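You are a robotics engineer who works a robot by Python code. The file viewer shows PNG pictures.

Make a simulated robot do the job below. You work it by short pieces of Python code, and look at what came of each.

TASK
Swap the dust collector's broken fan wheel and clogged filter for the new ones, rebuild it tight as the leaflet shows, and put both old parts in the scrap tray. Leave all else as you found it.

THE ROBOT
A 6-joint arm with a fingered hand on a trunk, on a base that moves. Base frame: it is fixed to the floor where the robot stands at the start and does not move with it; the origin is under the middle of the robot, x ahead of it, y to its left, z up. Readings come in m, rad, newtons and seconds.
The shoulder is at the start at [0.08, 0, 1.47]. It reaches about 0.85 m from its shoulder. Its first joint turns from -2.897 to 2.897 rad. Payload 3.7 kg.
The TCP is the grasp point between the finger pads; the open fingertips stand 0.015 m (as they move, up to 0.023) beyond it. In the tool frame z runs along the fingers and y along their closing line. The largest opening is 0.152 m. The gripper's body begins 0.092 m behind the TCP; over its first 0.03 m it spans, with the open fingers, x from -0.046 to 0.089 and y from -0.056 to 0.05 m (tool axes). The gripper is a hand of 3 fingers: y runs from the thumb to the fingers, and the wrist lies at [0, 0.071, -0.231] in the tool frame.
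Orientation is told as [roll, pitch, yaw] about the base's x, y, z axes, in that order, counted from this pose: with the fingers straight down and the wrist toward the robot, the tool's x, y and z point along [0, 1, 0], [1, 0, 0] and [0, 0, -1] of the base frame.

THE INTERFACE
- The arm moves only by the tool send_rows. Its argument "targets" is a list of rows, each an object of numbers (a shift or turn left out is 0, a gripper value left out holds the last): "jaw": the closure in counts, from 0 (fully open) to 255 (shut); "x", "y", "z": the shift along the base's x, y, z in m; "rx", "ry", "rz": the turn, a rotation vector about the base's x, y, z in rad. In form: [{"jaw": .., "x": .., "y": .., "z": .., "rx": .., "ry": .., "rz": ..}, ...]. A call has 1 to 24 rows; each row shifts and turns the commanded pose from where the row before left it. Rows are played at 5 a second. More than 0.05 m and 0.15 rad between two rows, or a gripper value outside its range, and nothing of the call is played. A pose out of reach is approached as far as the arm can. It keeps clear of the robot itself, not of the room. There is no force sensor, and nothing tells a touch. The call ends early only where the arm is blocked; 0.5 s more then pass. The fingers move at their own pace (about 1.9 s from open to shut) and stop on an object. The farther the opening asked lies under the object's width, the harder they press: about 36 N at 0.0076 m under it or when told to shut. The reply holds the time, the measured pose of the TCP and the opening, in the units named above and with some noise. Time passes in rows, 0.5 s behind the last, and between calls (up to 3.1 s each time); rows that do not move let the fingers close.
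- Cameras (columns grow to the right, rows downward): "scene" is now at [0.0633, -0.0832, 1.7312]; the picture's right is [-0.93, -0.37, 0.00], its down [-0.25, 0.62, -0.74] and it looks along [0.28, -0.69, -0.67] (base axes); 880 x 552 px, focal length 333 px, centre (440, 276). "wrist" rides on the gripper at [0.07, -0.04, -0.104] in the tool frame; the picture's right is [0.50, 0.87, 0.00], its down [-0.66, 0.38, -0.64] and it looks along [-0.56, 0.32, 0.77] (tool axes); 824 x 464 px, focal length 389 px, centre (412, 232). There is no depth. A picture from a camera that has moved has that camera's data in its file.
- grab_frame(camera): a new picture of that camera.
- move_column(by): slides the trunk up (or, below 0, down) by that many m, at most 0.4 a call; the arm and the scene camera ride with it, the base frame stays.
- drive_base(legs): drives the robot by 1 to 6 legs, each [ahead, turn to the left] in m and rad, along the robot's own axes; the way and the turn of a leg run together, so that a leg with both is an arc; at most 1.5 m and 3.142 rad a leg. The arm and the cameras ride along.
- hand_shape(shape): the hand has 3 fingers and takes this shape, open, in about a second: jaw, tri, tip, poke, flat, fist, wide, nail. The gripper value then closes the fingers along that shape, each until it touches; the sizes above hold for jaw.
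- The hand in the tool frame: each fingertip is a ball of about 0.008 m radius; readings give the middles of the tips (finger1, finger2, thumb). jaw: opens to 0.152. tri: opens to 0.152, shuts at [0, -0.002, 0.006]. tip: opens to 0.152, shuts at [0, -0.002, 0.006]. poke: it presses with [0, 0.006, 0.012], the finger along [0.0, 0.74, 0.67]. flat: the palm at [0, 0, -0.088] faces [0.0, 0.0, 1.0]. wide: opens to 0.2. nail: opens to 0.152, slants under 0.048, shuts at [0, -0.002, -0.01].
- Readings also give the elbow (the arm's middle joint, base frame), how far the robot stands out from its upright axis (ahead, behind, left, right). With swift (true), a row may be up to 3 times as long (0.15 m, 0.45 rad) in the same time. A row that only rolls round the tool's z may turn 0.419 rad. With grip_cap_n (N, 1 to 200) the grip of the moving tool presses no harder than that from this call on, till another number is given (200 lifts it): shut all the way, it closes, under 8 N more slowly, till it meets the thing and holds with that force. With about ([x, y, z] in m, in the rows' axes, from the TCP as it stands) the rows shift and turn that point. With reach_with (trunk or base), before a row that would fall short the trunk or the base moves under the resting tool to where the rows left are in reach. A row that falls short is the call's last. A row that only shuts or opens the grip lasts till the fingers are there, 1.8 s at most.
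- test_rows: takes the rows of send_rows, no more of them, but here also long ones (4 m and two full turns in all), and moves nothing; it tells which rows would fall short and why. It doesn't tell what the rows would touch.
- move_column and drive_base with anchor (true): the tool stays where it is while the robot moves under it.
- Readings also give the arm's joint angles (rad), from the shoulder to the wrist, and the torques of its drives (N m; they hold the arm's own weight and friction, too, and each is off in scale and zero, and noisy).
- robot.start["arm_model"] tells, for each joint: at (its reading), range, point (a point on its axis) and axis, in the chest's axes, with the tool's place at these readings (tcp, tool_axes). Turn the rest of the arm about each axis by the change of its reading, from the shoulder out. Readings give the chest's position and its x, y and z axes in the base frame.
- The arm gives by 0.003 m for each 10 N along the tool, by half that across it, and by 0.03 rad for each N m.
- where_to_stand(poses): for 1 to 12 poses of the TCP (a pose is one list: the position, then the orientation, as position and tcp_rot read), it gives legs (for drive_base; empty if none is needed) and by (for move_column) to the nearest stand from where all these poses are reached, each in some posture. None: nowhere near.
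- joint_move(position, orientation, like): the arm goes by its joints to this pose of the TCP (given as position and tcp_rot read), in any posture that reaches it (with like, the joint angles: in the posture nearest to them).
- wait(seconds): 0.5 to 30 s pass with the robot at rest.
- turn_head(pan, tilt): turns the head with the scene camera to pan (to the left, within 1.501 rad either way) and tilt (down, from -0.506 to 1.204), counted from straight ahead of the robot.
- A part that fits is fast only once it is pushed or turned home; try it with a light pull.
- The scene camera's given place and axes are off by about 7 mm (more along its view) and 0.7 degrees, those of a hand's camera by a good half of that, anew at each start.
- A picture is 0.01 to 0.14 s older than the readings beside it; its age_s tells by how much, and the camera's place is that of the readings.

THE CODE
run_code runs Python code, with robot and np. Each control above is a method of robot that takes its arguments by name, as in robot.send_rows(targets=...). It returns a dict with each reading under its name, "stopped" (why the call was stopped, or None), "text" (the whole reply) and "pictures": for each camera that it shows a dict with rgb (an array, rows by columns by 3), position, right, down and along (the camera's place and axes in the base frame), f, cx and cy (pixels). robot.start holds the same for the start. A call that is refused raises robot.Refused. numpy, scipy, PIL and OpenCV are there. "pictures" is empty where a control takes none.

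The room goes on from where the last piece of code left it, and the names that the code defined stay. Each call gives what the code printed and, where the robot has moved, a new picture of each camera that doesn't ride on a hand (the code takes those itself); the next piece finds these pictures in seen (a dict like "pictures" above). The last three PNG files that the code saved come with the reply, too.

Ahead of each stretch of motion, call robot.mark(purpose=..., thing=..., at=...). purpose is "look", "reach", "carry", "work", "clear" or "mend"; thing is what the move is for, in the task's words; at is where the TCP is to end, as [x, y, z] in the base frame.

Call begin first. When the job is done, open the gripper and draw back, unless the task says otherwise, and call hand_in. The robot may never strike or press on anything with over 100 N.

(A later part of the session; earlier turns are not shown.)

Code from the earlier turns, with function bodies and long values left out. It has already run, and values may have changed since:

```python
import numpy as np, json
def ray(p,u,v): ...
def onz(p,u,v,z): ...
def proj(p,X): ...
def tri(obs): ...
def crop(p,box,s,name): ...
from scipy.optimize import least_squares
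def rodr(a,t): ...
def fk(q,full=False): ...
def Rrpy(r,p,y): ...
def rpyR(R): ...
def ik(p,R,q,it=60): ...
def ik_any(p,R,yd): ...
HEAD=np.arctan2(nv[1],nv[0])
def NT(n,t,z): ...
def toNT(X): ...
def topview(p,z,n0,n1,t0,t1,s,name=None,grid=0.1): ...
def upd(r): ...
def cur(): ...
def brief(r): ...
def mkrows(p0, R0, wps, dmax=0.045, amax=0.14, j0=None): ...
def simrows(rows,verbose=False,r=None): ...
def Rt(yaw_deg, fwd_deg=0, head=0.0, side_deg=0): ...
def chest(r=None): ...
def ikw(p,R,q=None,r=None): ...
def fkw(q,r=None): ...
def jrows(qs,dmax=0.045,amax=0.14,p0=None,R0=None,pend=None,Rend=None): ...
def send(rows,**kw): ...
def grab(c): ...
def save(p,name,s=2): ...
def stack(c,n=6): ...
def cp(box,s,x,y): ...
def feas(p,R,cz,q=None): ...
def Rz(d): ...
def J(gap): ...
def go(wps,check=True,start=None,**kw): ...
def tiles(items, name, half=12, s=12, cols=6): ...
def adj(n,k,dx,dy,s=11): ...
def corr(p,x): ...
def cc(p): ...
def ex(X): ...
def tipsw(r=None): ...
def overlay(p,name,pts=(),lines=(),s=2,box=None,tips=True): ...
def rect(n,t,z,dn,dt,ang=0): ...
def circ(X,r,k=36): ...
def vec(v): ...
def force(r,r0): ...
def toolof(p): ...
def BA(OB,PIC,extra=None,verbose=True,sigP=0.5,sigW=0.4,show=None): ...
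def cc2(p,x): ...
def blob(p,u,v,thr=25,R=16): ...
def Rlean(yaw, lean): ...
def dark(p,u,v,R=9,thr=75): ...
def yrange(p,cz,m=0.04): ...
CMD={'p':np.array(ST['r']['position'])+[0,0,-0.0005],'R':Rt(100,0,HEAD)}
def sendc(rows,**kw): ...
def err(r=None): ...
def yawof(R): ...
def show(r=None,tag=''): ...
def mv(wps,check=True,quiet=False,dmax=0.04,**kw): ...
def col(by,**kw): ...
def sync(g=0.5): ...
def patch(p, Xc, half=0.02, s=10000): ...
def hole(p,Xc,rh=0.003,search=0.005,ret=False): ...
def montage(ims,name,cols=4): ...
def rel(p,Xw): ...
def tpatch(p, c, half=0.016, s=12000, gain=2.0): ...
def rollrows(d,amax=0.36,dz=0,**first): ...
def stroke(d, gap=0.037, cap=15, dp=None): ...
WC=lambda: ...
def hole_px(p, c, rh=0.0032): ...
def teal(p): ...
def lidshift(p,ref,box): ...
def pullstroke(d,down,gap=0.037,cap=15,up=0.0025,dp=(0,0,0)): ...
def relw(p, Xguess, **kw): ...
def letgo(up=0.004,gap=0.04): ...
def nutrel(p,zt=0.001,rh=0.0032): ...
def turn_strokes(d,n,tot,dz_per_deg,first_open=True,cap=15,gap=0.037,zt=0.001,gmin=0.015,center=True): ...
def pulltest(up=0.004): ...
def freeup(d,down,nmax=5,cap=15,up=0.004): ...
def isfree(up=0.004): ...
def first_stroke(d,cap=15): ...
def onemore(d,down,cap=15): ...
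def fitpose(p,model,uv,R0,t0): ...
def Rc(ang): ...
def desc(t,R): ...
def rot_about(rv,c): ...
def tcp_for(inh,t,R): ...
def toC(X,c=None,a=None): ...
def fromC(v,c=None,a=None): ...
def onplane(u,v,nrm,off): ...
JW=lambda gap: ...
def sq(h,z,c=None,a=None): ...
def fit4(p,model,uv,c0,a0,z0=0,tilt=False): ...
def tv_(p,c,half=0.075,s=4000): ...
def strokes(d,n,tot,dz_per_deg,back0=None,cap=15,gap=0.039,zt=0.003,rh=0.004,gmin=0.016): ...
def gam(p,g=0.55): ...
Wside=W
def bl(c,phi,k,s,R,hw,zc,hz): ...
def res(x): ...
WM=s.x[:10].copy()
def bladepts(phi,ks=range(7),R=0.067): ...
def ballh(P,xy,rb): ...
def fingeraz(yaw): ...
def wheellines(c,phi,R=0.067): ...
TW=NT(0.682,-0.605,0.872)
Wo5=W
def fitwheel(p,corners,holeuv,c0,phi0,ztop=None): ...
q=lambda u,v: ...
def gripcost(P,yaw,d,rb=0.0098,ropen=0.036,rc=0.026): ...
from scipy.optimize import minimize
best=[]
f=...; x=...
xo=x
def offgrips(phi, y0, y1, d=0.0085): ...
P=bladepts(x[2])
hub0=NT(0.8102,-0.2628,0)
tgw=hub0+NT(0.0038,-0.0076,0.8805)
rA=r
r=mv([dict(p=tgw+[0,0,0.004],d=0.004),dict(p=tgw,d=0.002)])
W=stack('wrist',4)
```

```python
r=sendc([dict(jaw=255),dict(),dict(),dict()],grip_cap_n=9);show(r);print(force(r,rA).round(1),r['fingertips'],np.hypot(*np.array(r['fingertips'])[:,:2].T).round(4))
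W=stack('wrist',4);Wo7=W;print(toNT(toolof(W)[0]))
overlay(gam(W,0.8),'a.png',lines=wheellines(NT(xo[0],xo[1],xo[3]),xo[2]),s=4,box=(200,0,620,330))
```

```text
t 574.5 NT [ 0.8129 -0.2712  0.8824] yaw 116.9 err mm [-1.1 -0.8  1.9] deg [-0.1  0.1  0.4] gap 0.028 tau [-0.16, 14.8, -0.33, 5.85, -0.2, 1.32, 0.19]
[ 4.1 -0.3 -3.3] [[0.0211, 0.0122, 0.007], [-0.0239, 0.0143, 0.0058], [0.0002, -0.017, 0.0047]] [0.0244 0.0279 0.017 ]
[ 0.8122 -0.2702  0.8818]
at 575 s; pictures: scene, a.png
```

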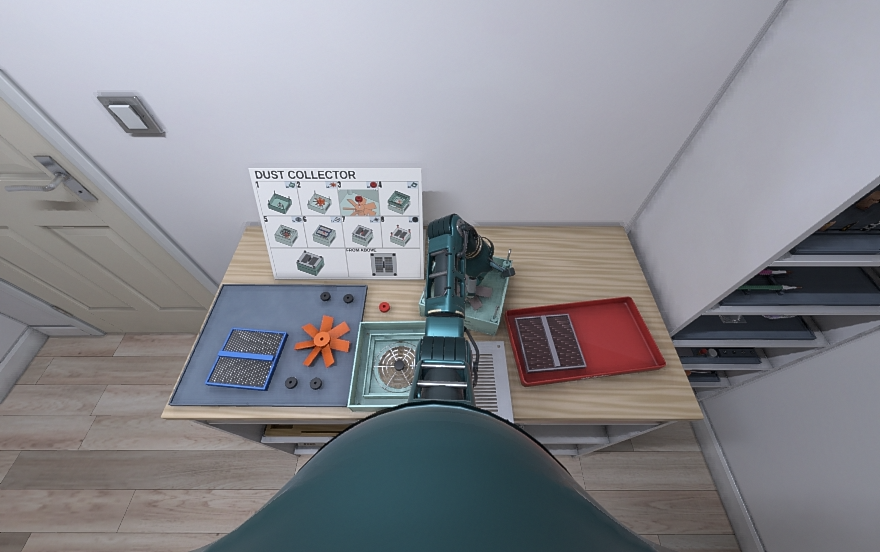

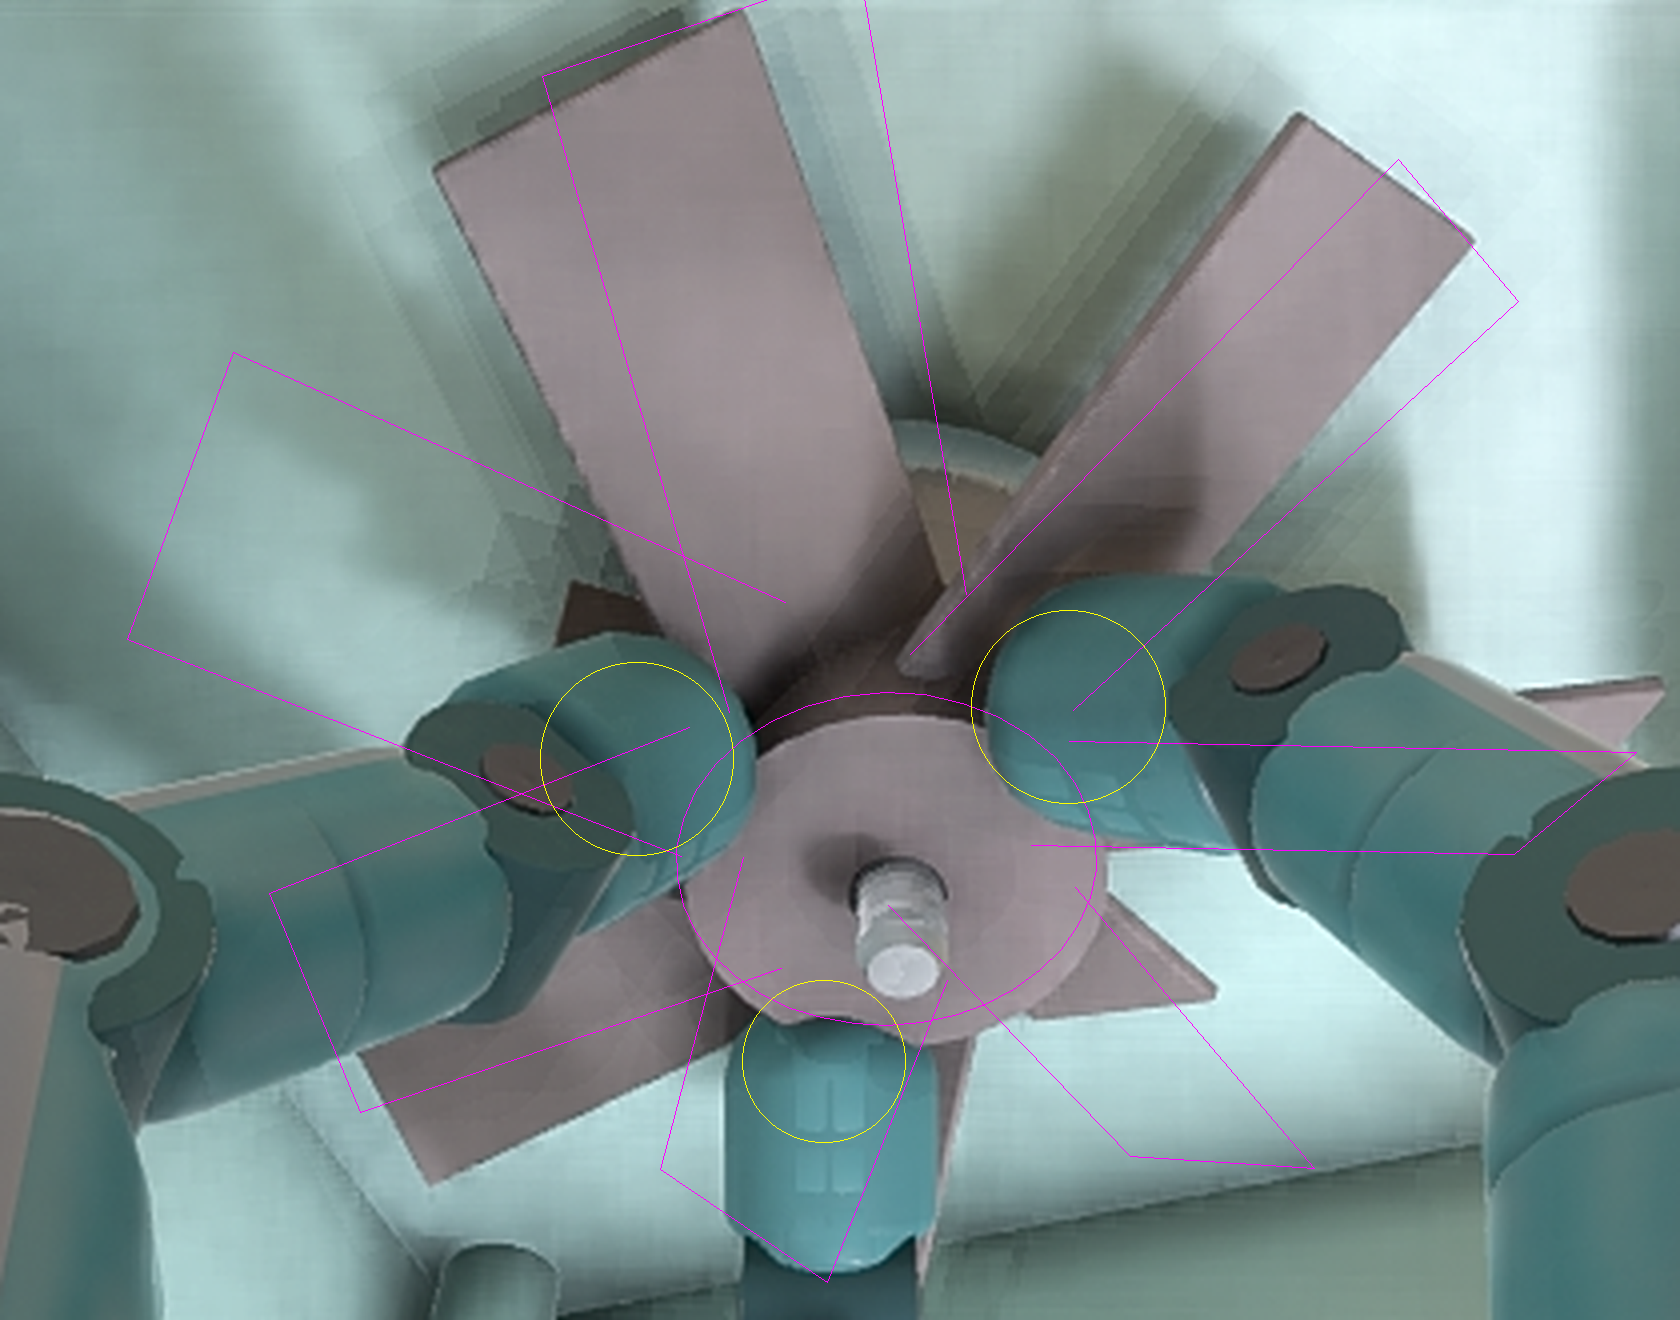

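```python
robot.mark(purpose='carry',thing='broken fan wheel',at=[float(v) for v in TW])
r=mv([dict(p=CMD['p']+NT(-0.0022,0,0.003)),dict(p=CMD['p']+NT(-0.0022,0,0.018),d=0.004)]);print(force(r,rA).round(1),r['fingertips'],np.hypot(*np.array(r['fingertips'])[:,:2].T).round(4))
W=stack('wrist',4);Wo8=W;print(toNT(toolof(W)[0]))
overlay(gam(W,0.8),'a.png',lines=wheellines(NT(xo[0],xo[1],xo[3]),xo[2]),s=4,box=(200,0,620,330))
```

```text
t 576.0 NT [ 0.8111 -0.2712  0.8985] yaw 116.7 err mm [-0.7 -0.8 -0. ] deg [-0.2 -0.1  0.2] gap 0.0271 tau [-1.15, 14.5, -0.29, 6.65, 0.0, 0.65, -0.04]
[0.3 2.1 1.2] [[0.0211, 0.0122, 0.007], [-0.0239, 0.0143, 0.0058], [0.0002, -0.017, 0.0047]] [0.0244 0.0279 0.017 ]
[ 0.8124 -0.2716  0.8987]
at 576 s; pictures: scene, a.png
```

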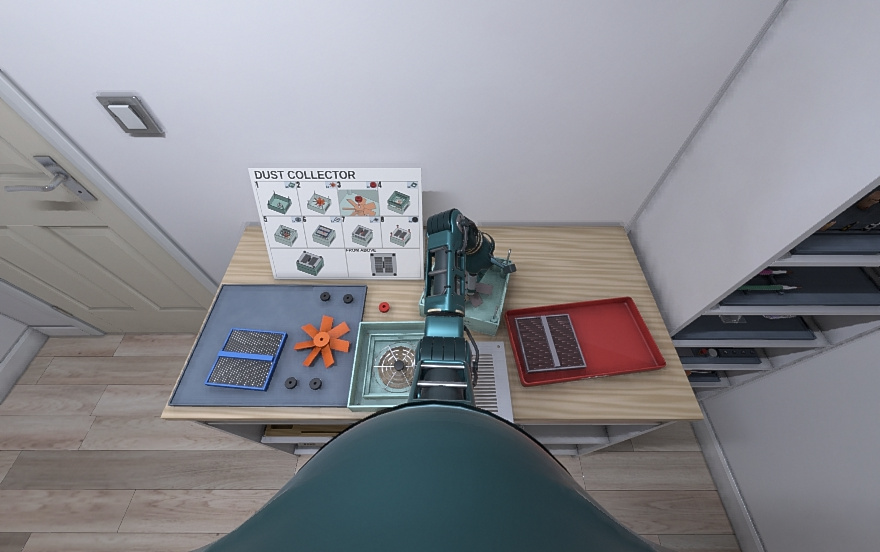

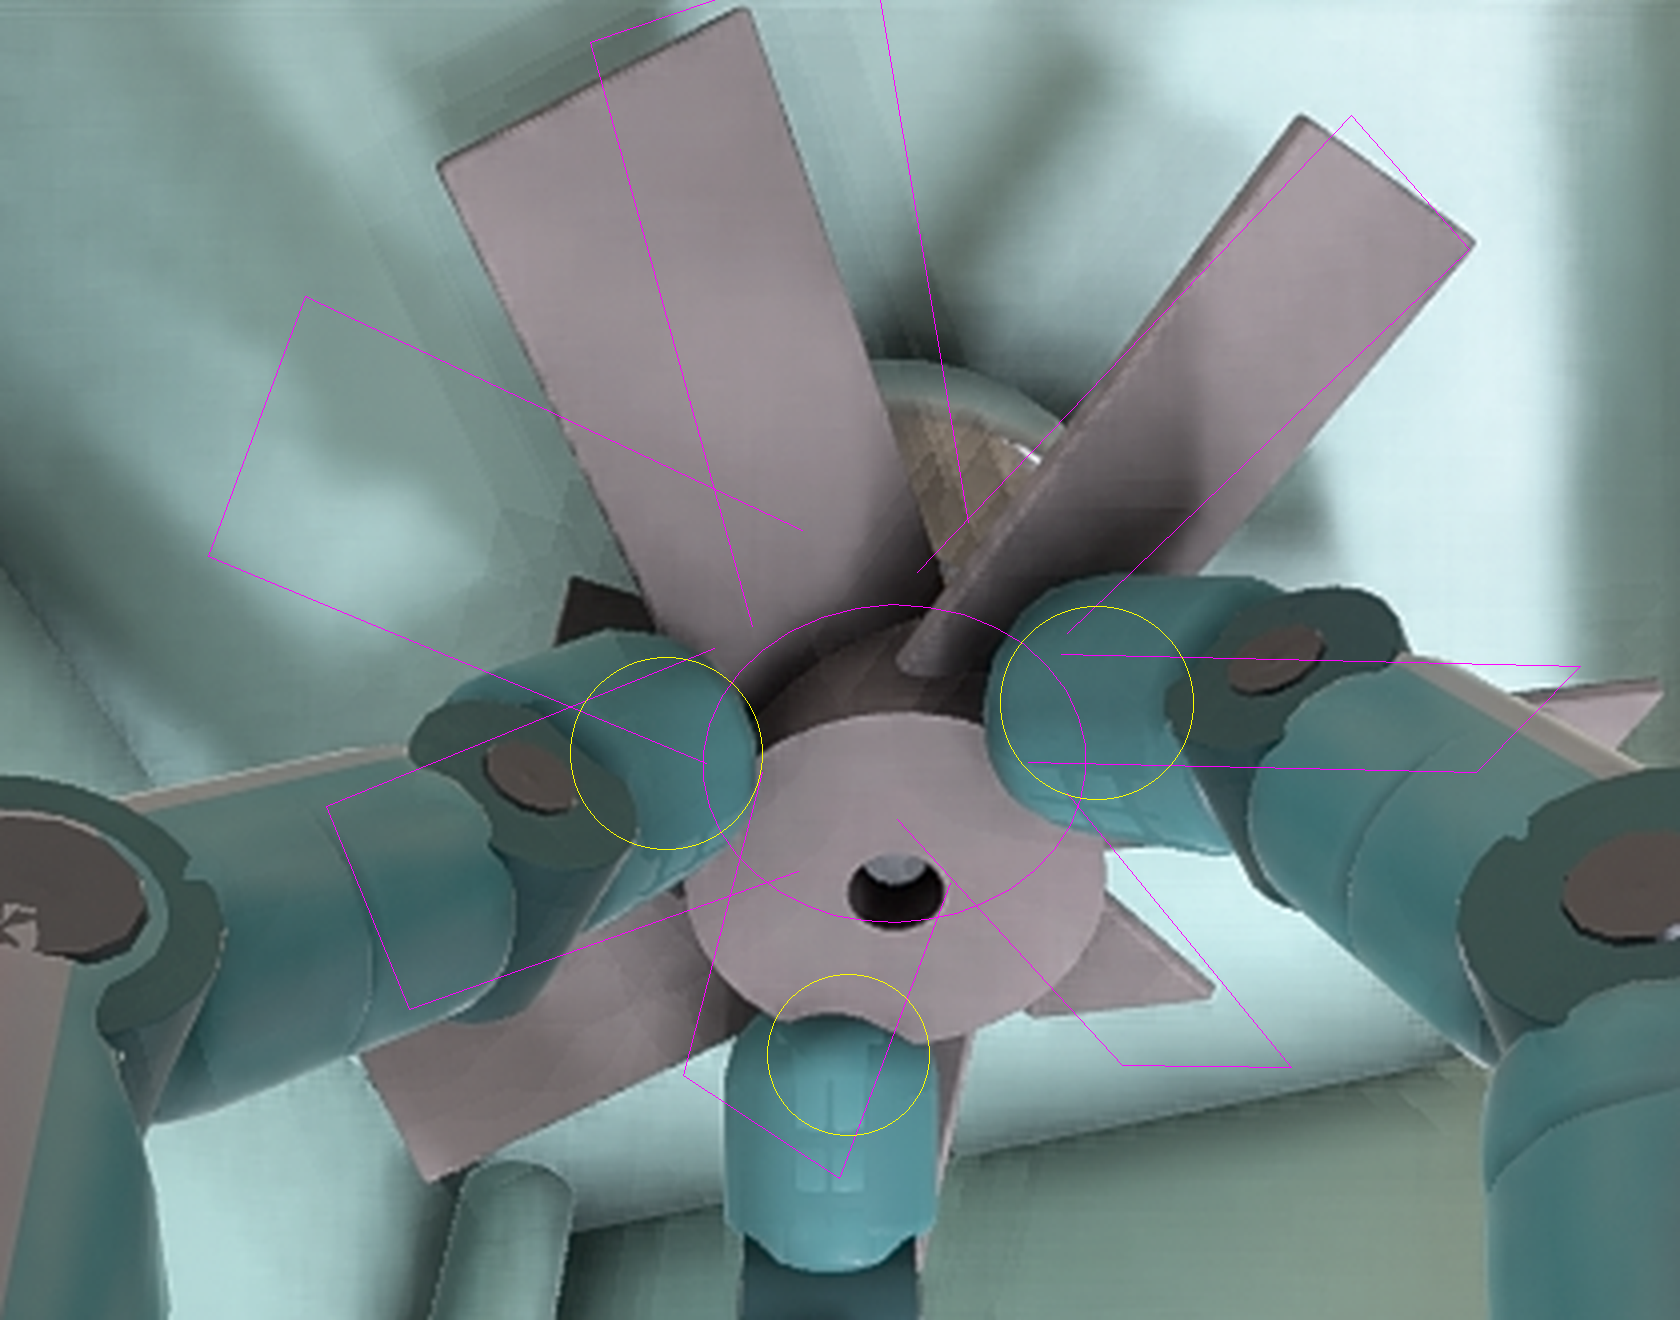

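```python
TW=NT(0.686,-0.620,0.8685)
print(yrange(TW,1.3616),yrange(TW+[0,0,0.08],1.3616))
r=mv([dict(p=CMD['p']+NT(0,-0.0008,0.025),d=0.007)]);print(force(r,rA).round(1),r['fingertips'])
W=stack('wrist',3);Wo9=W
assert r['finger_gap']>0.024
r=mv([dict(p=NT(0.811,-0.275,0.975),d=0.03),dict(p=NT(0.80,-0.31,0.997),d=0.03),dict(p=NT(0.745,-0.47,0.997),R=Rt(110,0,HEAD),d=0.035),dict(p=NT(0.695,-0.60,0.945),R=Rt(105,0,HEAD),d=0.035),dict(p=TW+[0,0,0.03],d=0.03)])
rA=r;print(r['fingertips'])
W=stack('wrist',3);save(W,'a.png',2)
S=stack('scene',6);crop(S,(400,220,700,400),5,'b.png');S_empty=S
```

```text
(66, 123, 57) (42, 120, 78)
 t 577.2 NT [ 0.8121 -0.269   0.9245] yaw 116.8 err mm [0.3 2.2 1. ] deg [-0.1 -0.2  0.3] gap 0.0271 tau [0.3, 14.63, -0.26, 5.67, -0.44, 0.56, -0.2]
[-0.1 -0.3 -0.5] [[0.0211, 0.0122, 0.007], [-0.0253, 0.0146, 0.006], [-0.0006, -0.0175, 0.0055]]
 t 581.0 NT [ 0.6868 -0.6206  0.9005] yaw 104.9 err mm [ 0.8 -0.6  2. ] deg [-0.5  0.2 -0.1] gap 0.0271 tau [-0.35, 15.69, -0.36, 6.74, -0.38, 0.68, -0.2]
[[0.0211, 0.0122, 0.007], [-0.0253, 0.0146, 0.006], [-0.0005, -0.017, 0.0053]]
at 581 s; pictures: scene, a.png, b.png
```

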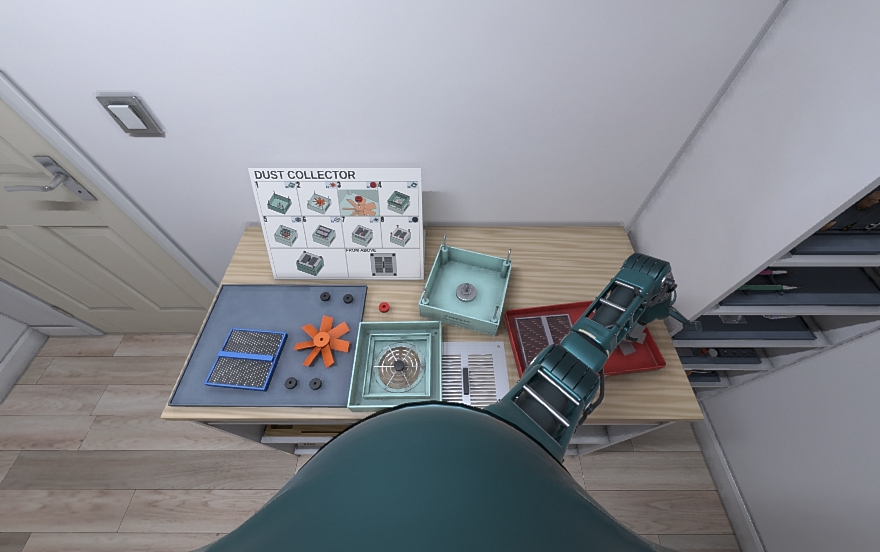

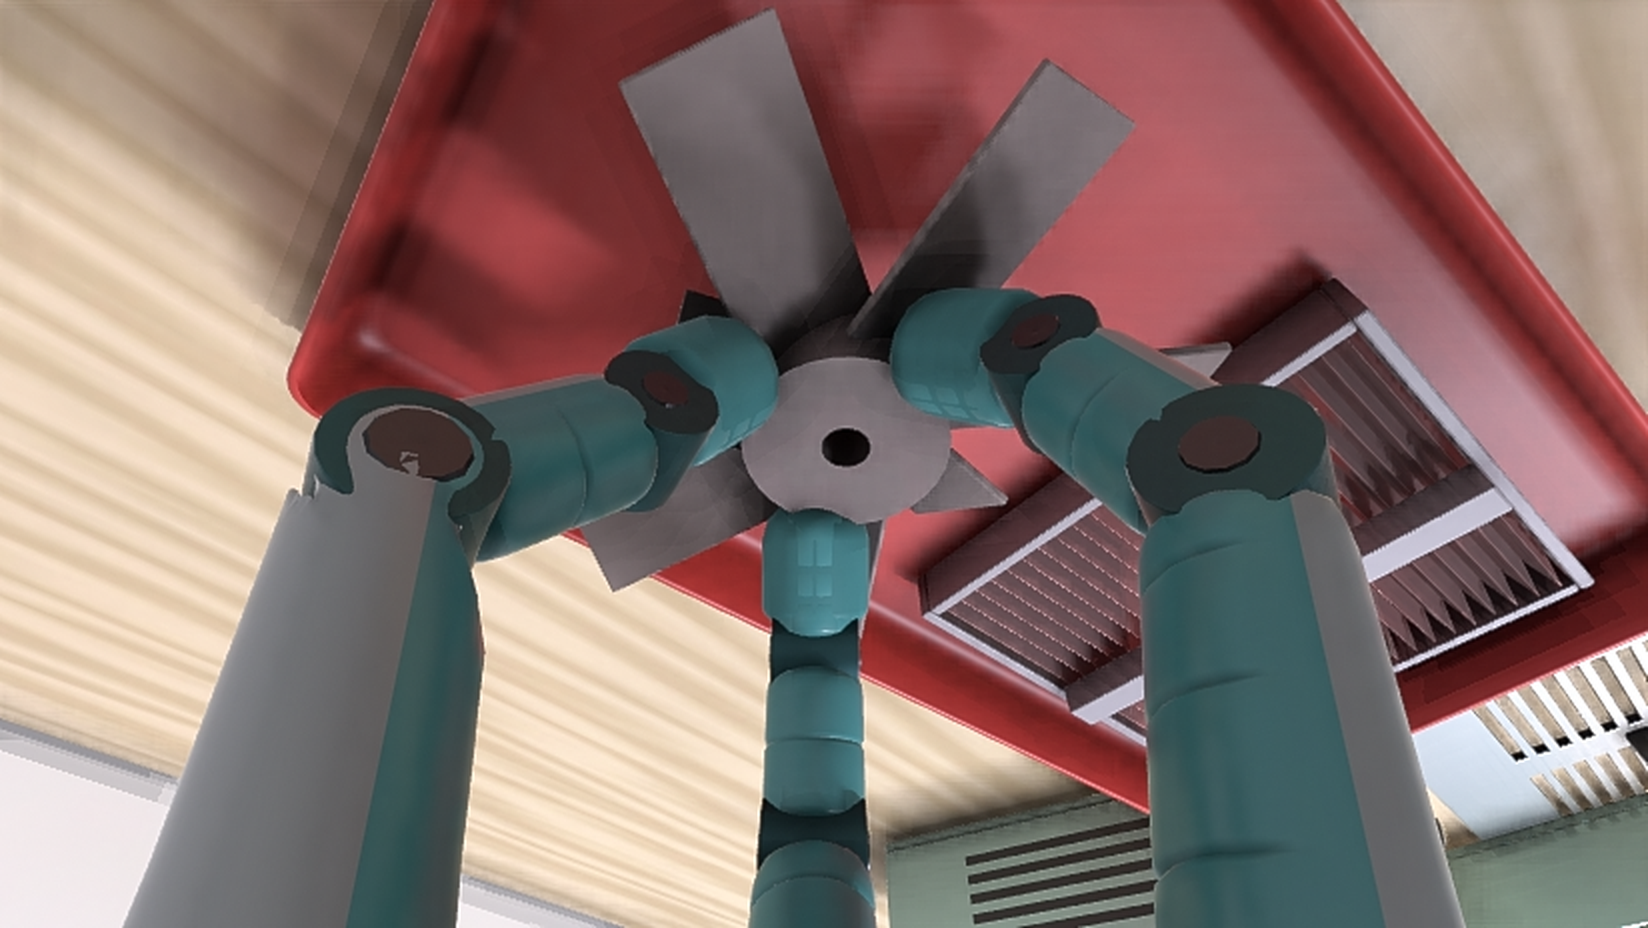

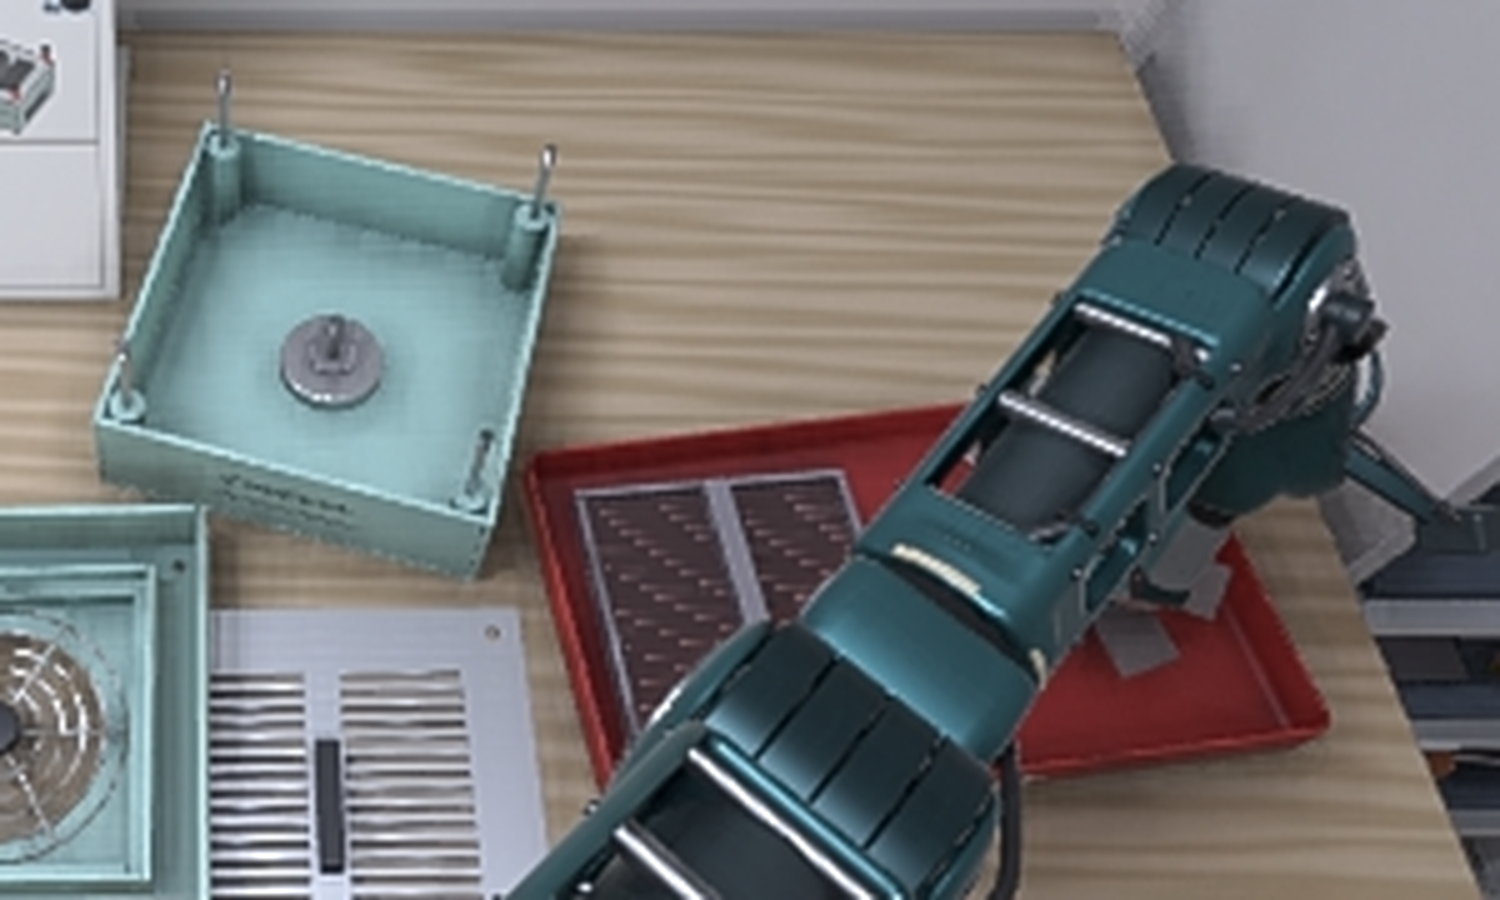

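```python
t_,R_=toolof(W);hh=hole(W,t_+R_@np.array([0,0.008,0.0063]),rh=0.0045);print(toNT(hh),rel(W,hh))
c=hh.copy();c[2]=0.845
fa=onz(cc(W),925/2,617/2,0.851);fb=onz(cc(W),1365/2,311/2,0.851)
u=(fb-fa)/np.linalg.norm(fb-fa);print('filter edge dist',np.cross(u,c-fa)[2])
for (a,b) in (((430,0),(290,375)),((1335,0),(1648,410)),((650,577),(1145,812))):
    fa=onz(cc(W),a[0]/2,a[1]/2,0.853);fb=onz(cc(W),b[0]/2,b[1]/2,0.853);u=(fb-fa)/np.linalg.norm(fb-fa);print('rim',np.cross(u,c-fa)[2])
```

```text
[ 0.6886 -0.611   0.8936] [-0.0035  0.0086  0.0063]
filter edge dist 0.08481070957471368
rim 0.09520498016715902
rim -0.10068441868786471
rim 0.0972705241159664
at 581 s; pictures: none, as the robot has not moved
```

```python
r=mv([dict(p=TW+NT(0,-0.003,0.006),d=0.015),dict(p=TW+NT(0,-0.003,-0.001),d=0.004)]);F=force(r,rA);print(F.round(1))
for i in range(4):
    if F[2]<-1.6 or err()[0][2]>3.5: break
    r=mv([dict(p=CMD['p']+[0,0,-0.0025])]);F=force(r,rA);print(F.round(1))
W=stack('wrist',3);save(W,'a.png',2);print(toolof(W)[0][2],CMD['p'][2])
```

```text
t 582.3 NT [ 0.6871 -0.6239  0.8692] yaw 105.1 err mm [ 1.1 -0.9  1.7] deg [-0.4  0.1  0.1] gap 0.027 tau [-0.42, 16.64, -0.41, 5.93, -0.38, 0.75, -0.12]
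[ 0.6 -0.7 -1.4]
 t 583.0 NT [ 0.6855 -0.6227  0.864 ] yaw 105.1 err mm [-0.5  0.3 -1. ] deg [-0.4  0.1  0.1] gap 0.0259 tau [-0.15, 16.17, -0.42, 6.8, -0.24, 0.7, -0.19]
[0.2 0.4 0.4]
 t 583.8 NT [ 0.6853 -0.6221  0.8648] yaw 105.1 err mm [-0.7  0.9  2.3] deg [-0.2 -0.   0.1] gap 0.0263 tau [0.25, 15.15, -0.12, 5.4, -0.09, 0.55, -0.16]
[ 0.5  0.  -3.3]
0.8651103865784192 0.8625
at 584 s; pictures: scene, a.png
```

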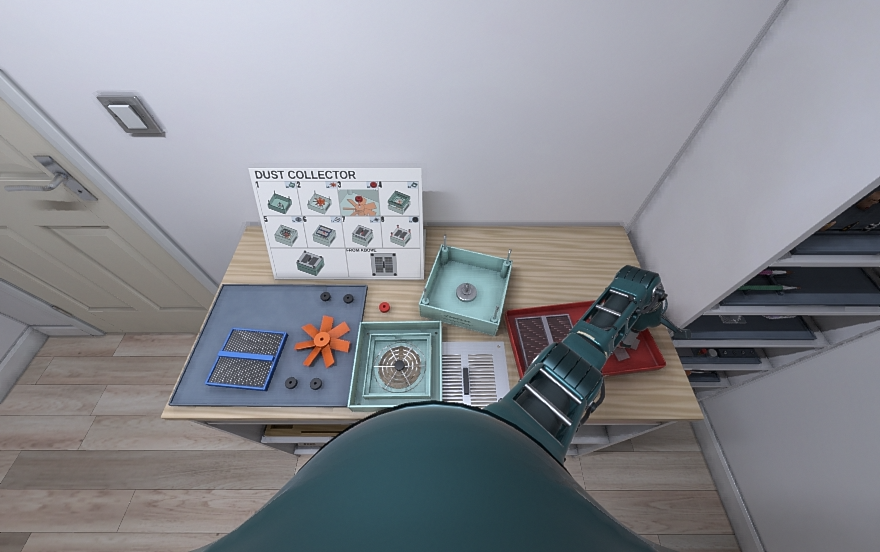

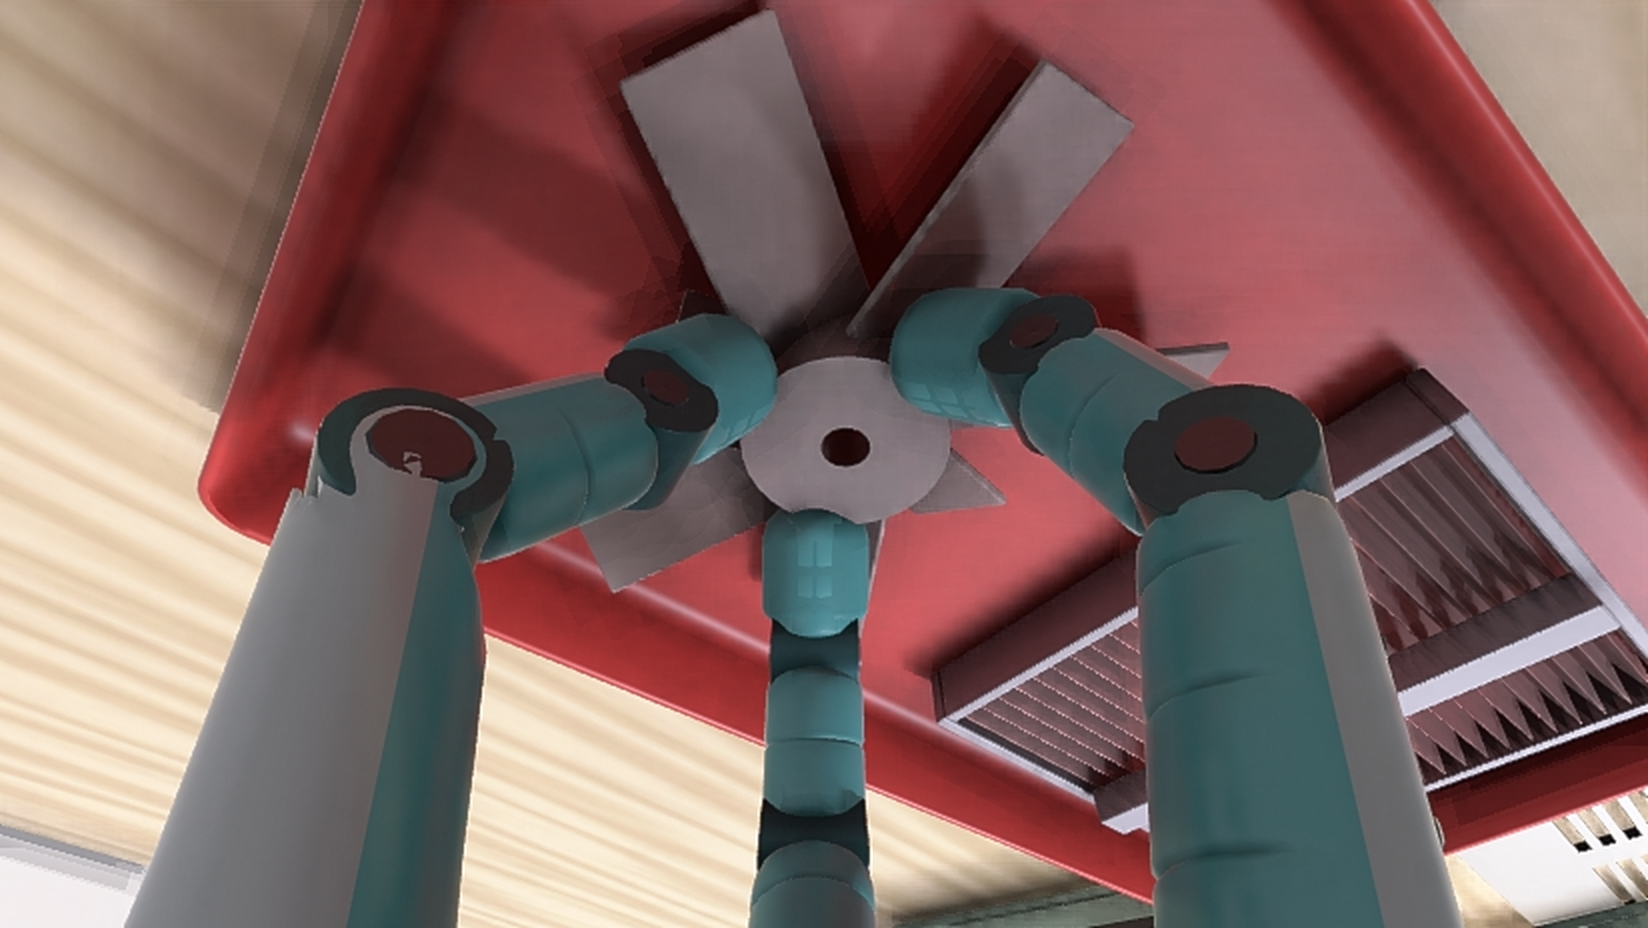

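```python
robot.mark(purpose='clear',thing='broken fan wheel',at=[float(v) for v in CMD['p']+[0,0,0.05]])
r=letgo(0.003,0.052);show(r)
S=stack('scene',8)
crop(S,(285,305,365,378),14,'a.png')
def qs(u,v): return (420+u/8,330+v/8)
print(toNT(onz(cc(Wside),*qs(968,945),0.862)))
```

```text
t 585.7 NT [ 0.6875 -0.6227  0.8671] yaw 105.0 err mm [1.5 0.3 1.6] deg [ 0. -0.  0.] gap 0.0518 tau [0.03, 15.7, -0.32, 6.23, -0.27, 0.7, -0.17]
[0.6662 0.0926 0.862 ]
at 586 s; pictures: scene, a.png
```

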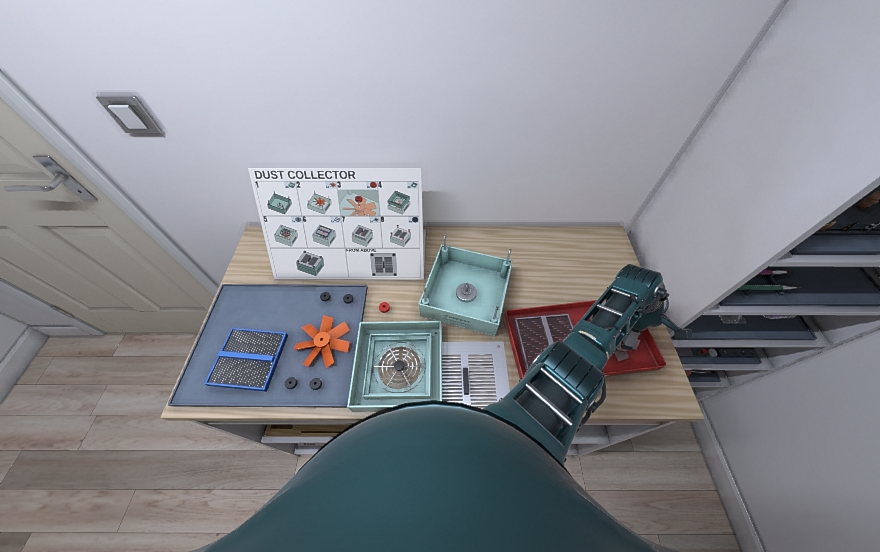

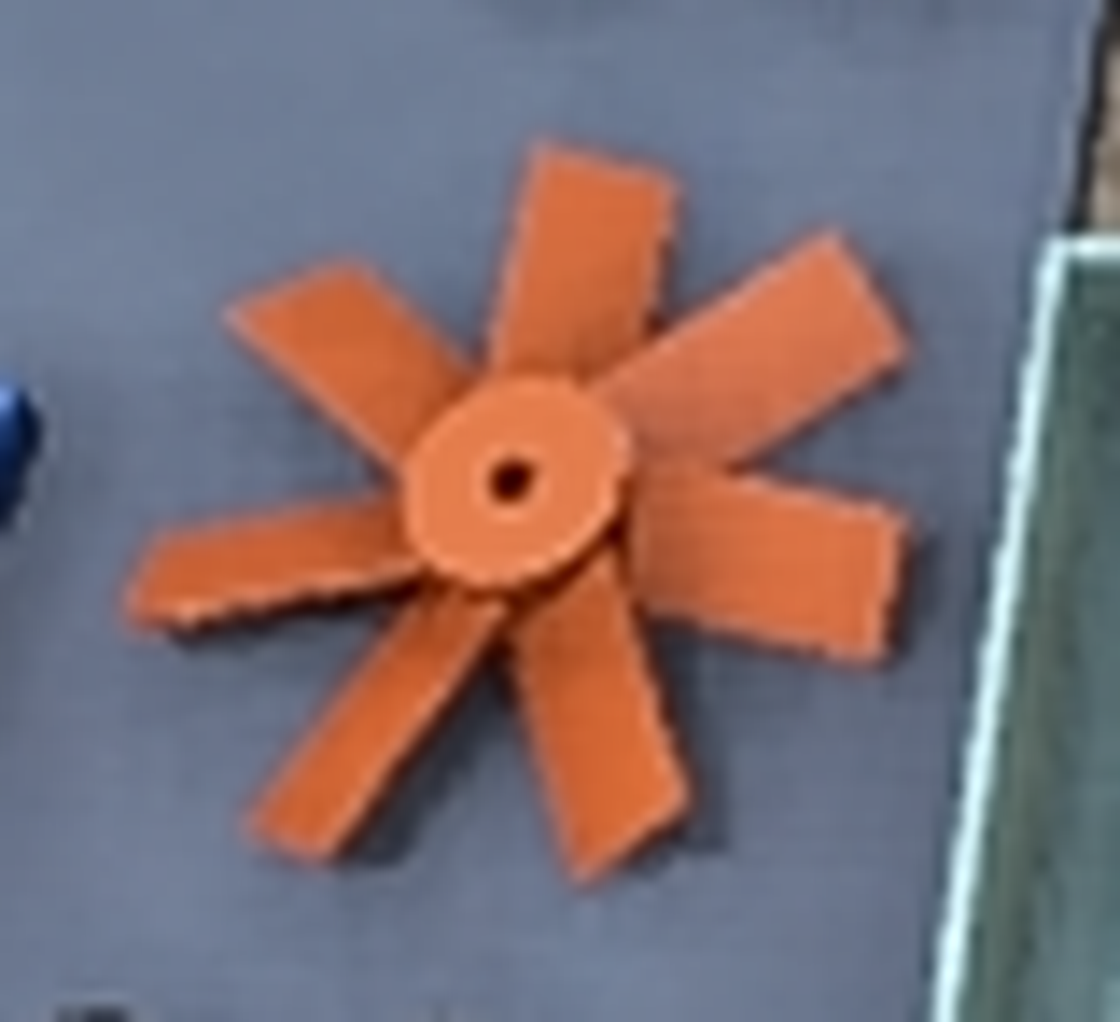

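```python
q=lambda u,v:(285+u/14,305+v/14)
cs=[(0,1,540,140),(0,-1,678,180),(1,1,835,228),(1,-1,912,350),(2,1,905,515),(2,-1,882,662),(3,1,690,800),(3,-1,582,885),(4,1,325,865),(4,-1,245,828),(5,1,122,612),(5,-1,160,535),(6,1,222,316),(6,-1,355,258)]
xn,f=fitwheel(S,[(k,s_,*q(u,v)) for k,s_,u,v in cs],q(511,480),(0.667,0.093,0.862),0,ztop=0.8615);print(xn.round(4),f)
xs,f=fitwheel(Wside,[(1,1,*qs(465,512)),(1,-1,*qs(762,222))],qs(968,945),(0.667,0.093,0.862),0,ztop=0.8615);print(xs.round(4),f)
for o in offgrips(xn[2],110,186): print(o)
for p_ in ((0.667,0.093,0.868),(0.667,0.093,0.93),(0.70,0.03,0.96),(0.76,-0.08,0.997),(0.80,-0.2,0.997),(0.81,-0.263,0.96),(0.81,-0.263,0.882),(0.66,-0.4,0.99),(0.64,-0.2,0.99),(0.65,-0.05,0.95),(0.72,-0.2,0.99)):
    print(p_,yrange(NT(*p_),1.3616))
```

```text
[ 0.6688  0.0946 -0.5274  0.862 ] [ 0.   0.2  0.1 -0.1  0.2  0.1  0.1 -0.1  0.4  0.  -0.1  0.  -0.3  0.3 -0.2  0.1 -0.2 -0.6  0.   0.1 -0.2  1.  -0.6  0.4  0.4 -0.3 -0.3  0.1  0.3 -0.7  0. ]
[ 0.6648  0.0954 -0.6137  0.862 ] [-0.5 -1.7 -0.3 -1.3  0.5  2.3  0. ]
(np.float64(125.0), 2, np.float64(-0.5), array([ 4.9, -7. ]))
(np.float64(142.0), 0, np.float64(-0.5), array([-7.9, -3.2]))
(np.float64(159.5), 1, np.float64(-0.5), array([-1.4,  8.4]))
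(np.float64(176.5), 2, np.float64(-0.5), array([ 8.5, -0.5]))
(0.667, 0.093, 0.868) (111, 186, 75)
(0.667, 0.093, 0.93) (129, 186, 57)
(0.7, 0.03, 0.96) (132, 186, 54)
(0.76, -0.08, 0.997) (120, 180, 60)
(0.8, -0.2, 0.997) (99, 165, 66)
(0.81, -0.263, 0.96) (78, 159, 81)
(0.81, -0.263, 0.882) (45, 162, 117)
(0.66, -0.4, 0.99) (87, 135, 48)
(0.64, -0.2, 0.99) (135, 165, 30)
(0.65, -0.05, 0.95) (135, 186, 51)
(0.72, -0.2, 0.99) (117, 165, 48)
at 586 s; pictures: none, as the robot has not moved
```

```python
NW=NT(0.667+0.0085,0.094-0.0005,0.8665)
robot.mark(purpose='reach',thing='new fan wheel',at=[float(v) for v in NW])
r=mv([dict(p=CMD['p']+[0,0,0.025],d=0.025),dict(p=NT(0.685,-0.585,0.94),R=Rt(108,0,HEAD)),dict(p=NT(0.675,-0.42,0.99),R=Rt(124,0,HEAD),d=0.045),dict(p=NT(0.675,-0.2,0.99),R=Rt(150,0,HEAD),d=0.045),dict(p=NT(0.675,-0.02,0.96),R=Rt(168,0,HEAD),d=0.045),dict(p=NW+NT(0,-0.01,0.055),R=Rt(176.5,0,HEAD),d=0.04),dict(p=NW+[0,0,0.02],d=0.02)])
rA=r
W=stack('wrist',4);Wn1=W
overlay(W,'a.png',lines=wheellines(NT(0.667,0.094,0.8615),xn[2]),s=4,box=(200,0,620,330))
S=stack('scene',4);crop(S,(400,220,700,400),5,'b.png')
```

```text
t 590.6 NT [0.6764 0.0913 0.8874] yaw 176.3 err mm [ 0.9 -2.2  0.9] deg [-0.  -0.1 -0.2] gap 0.0512 tau [-0.17, 11.28, -0.38, 6.06, -0.39, 0.59, -0.15]
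at 591 s; pictures: scene, a.png, b.png
```

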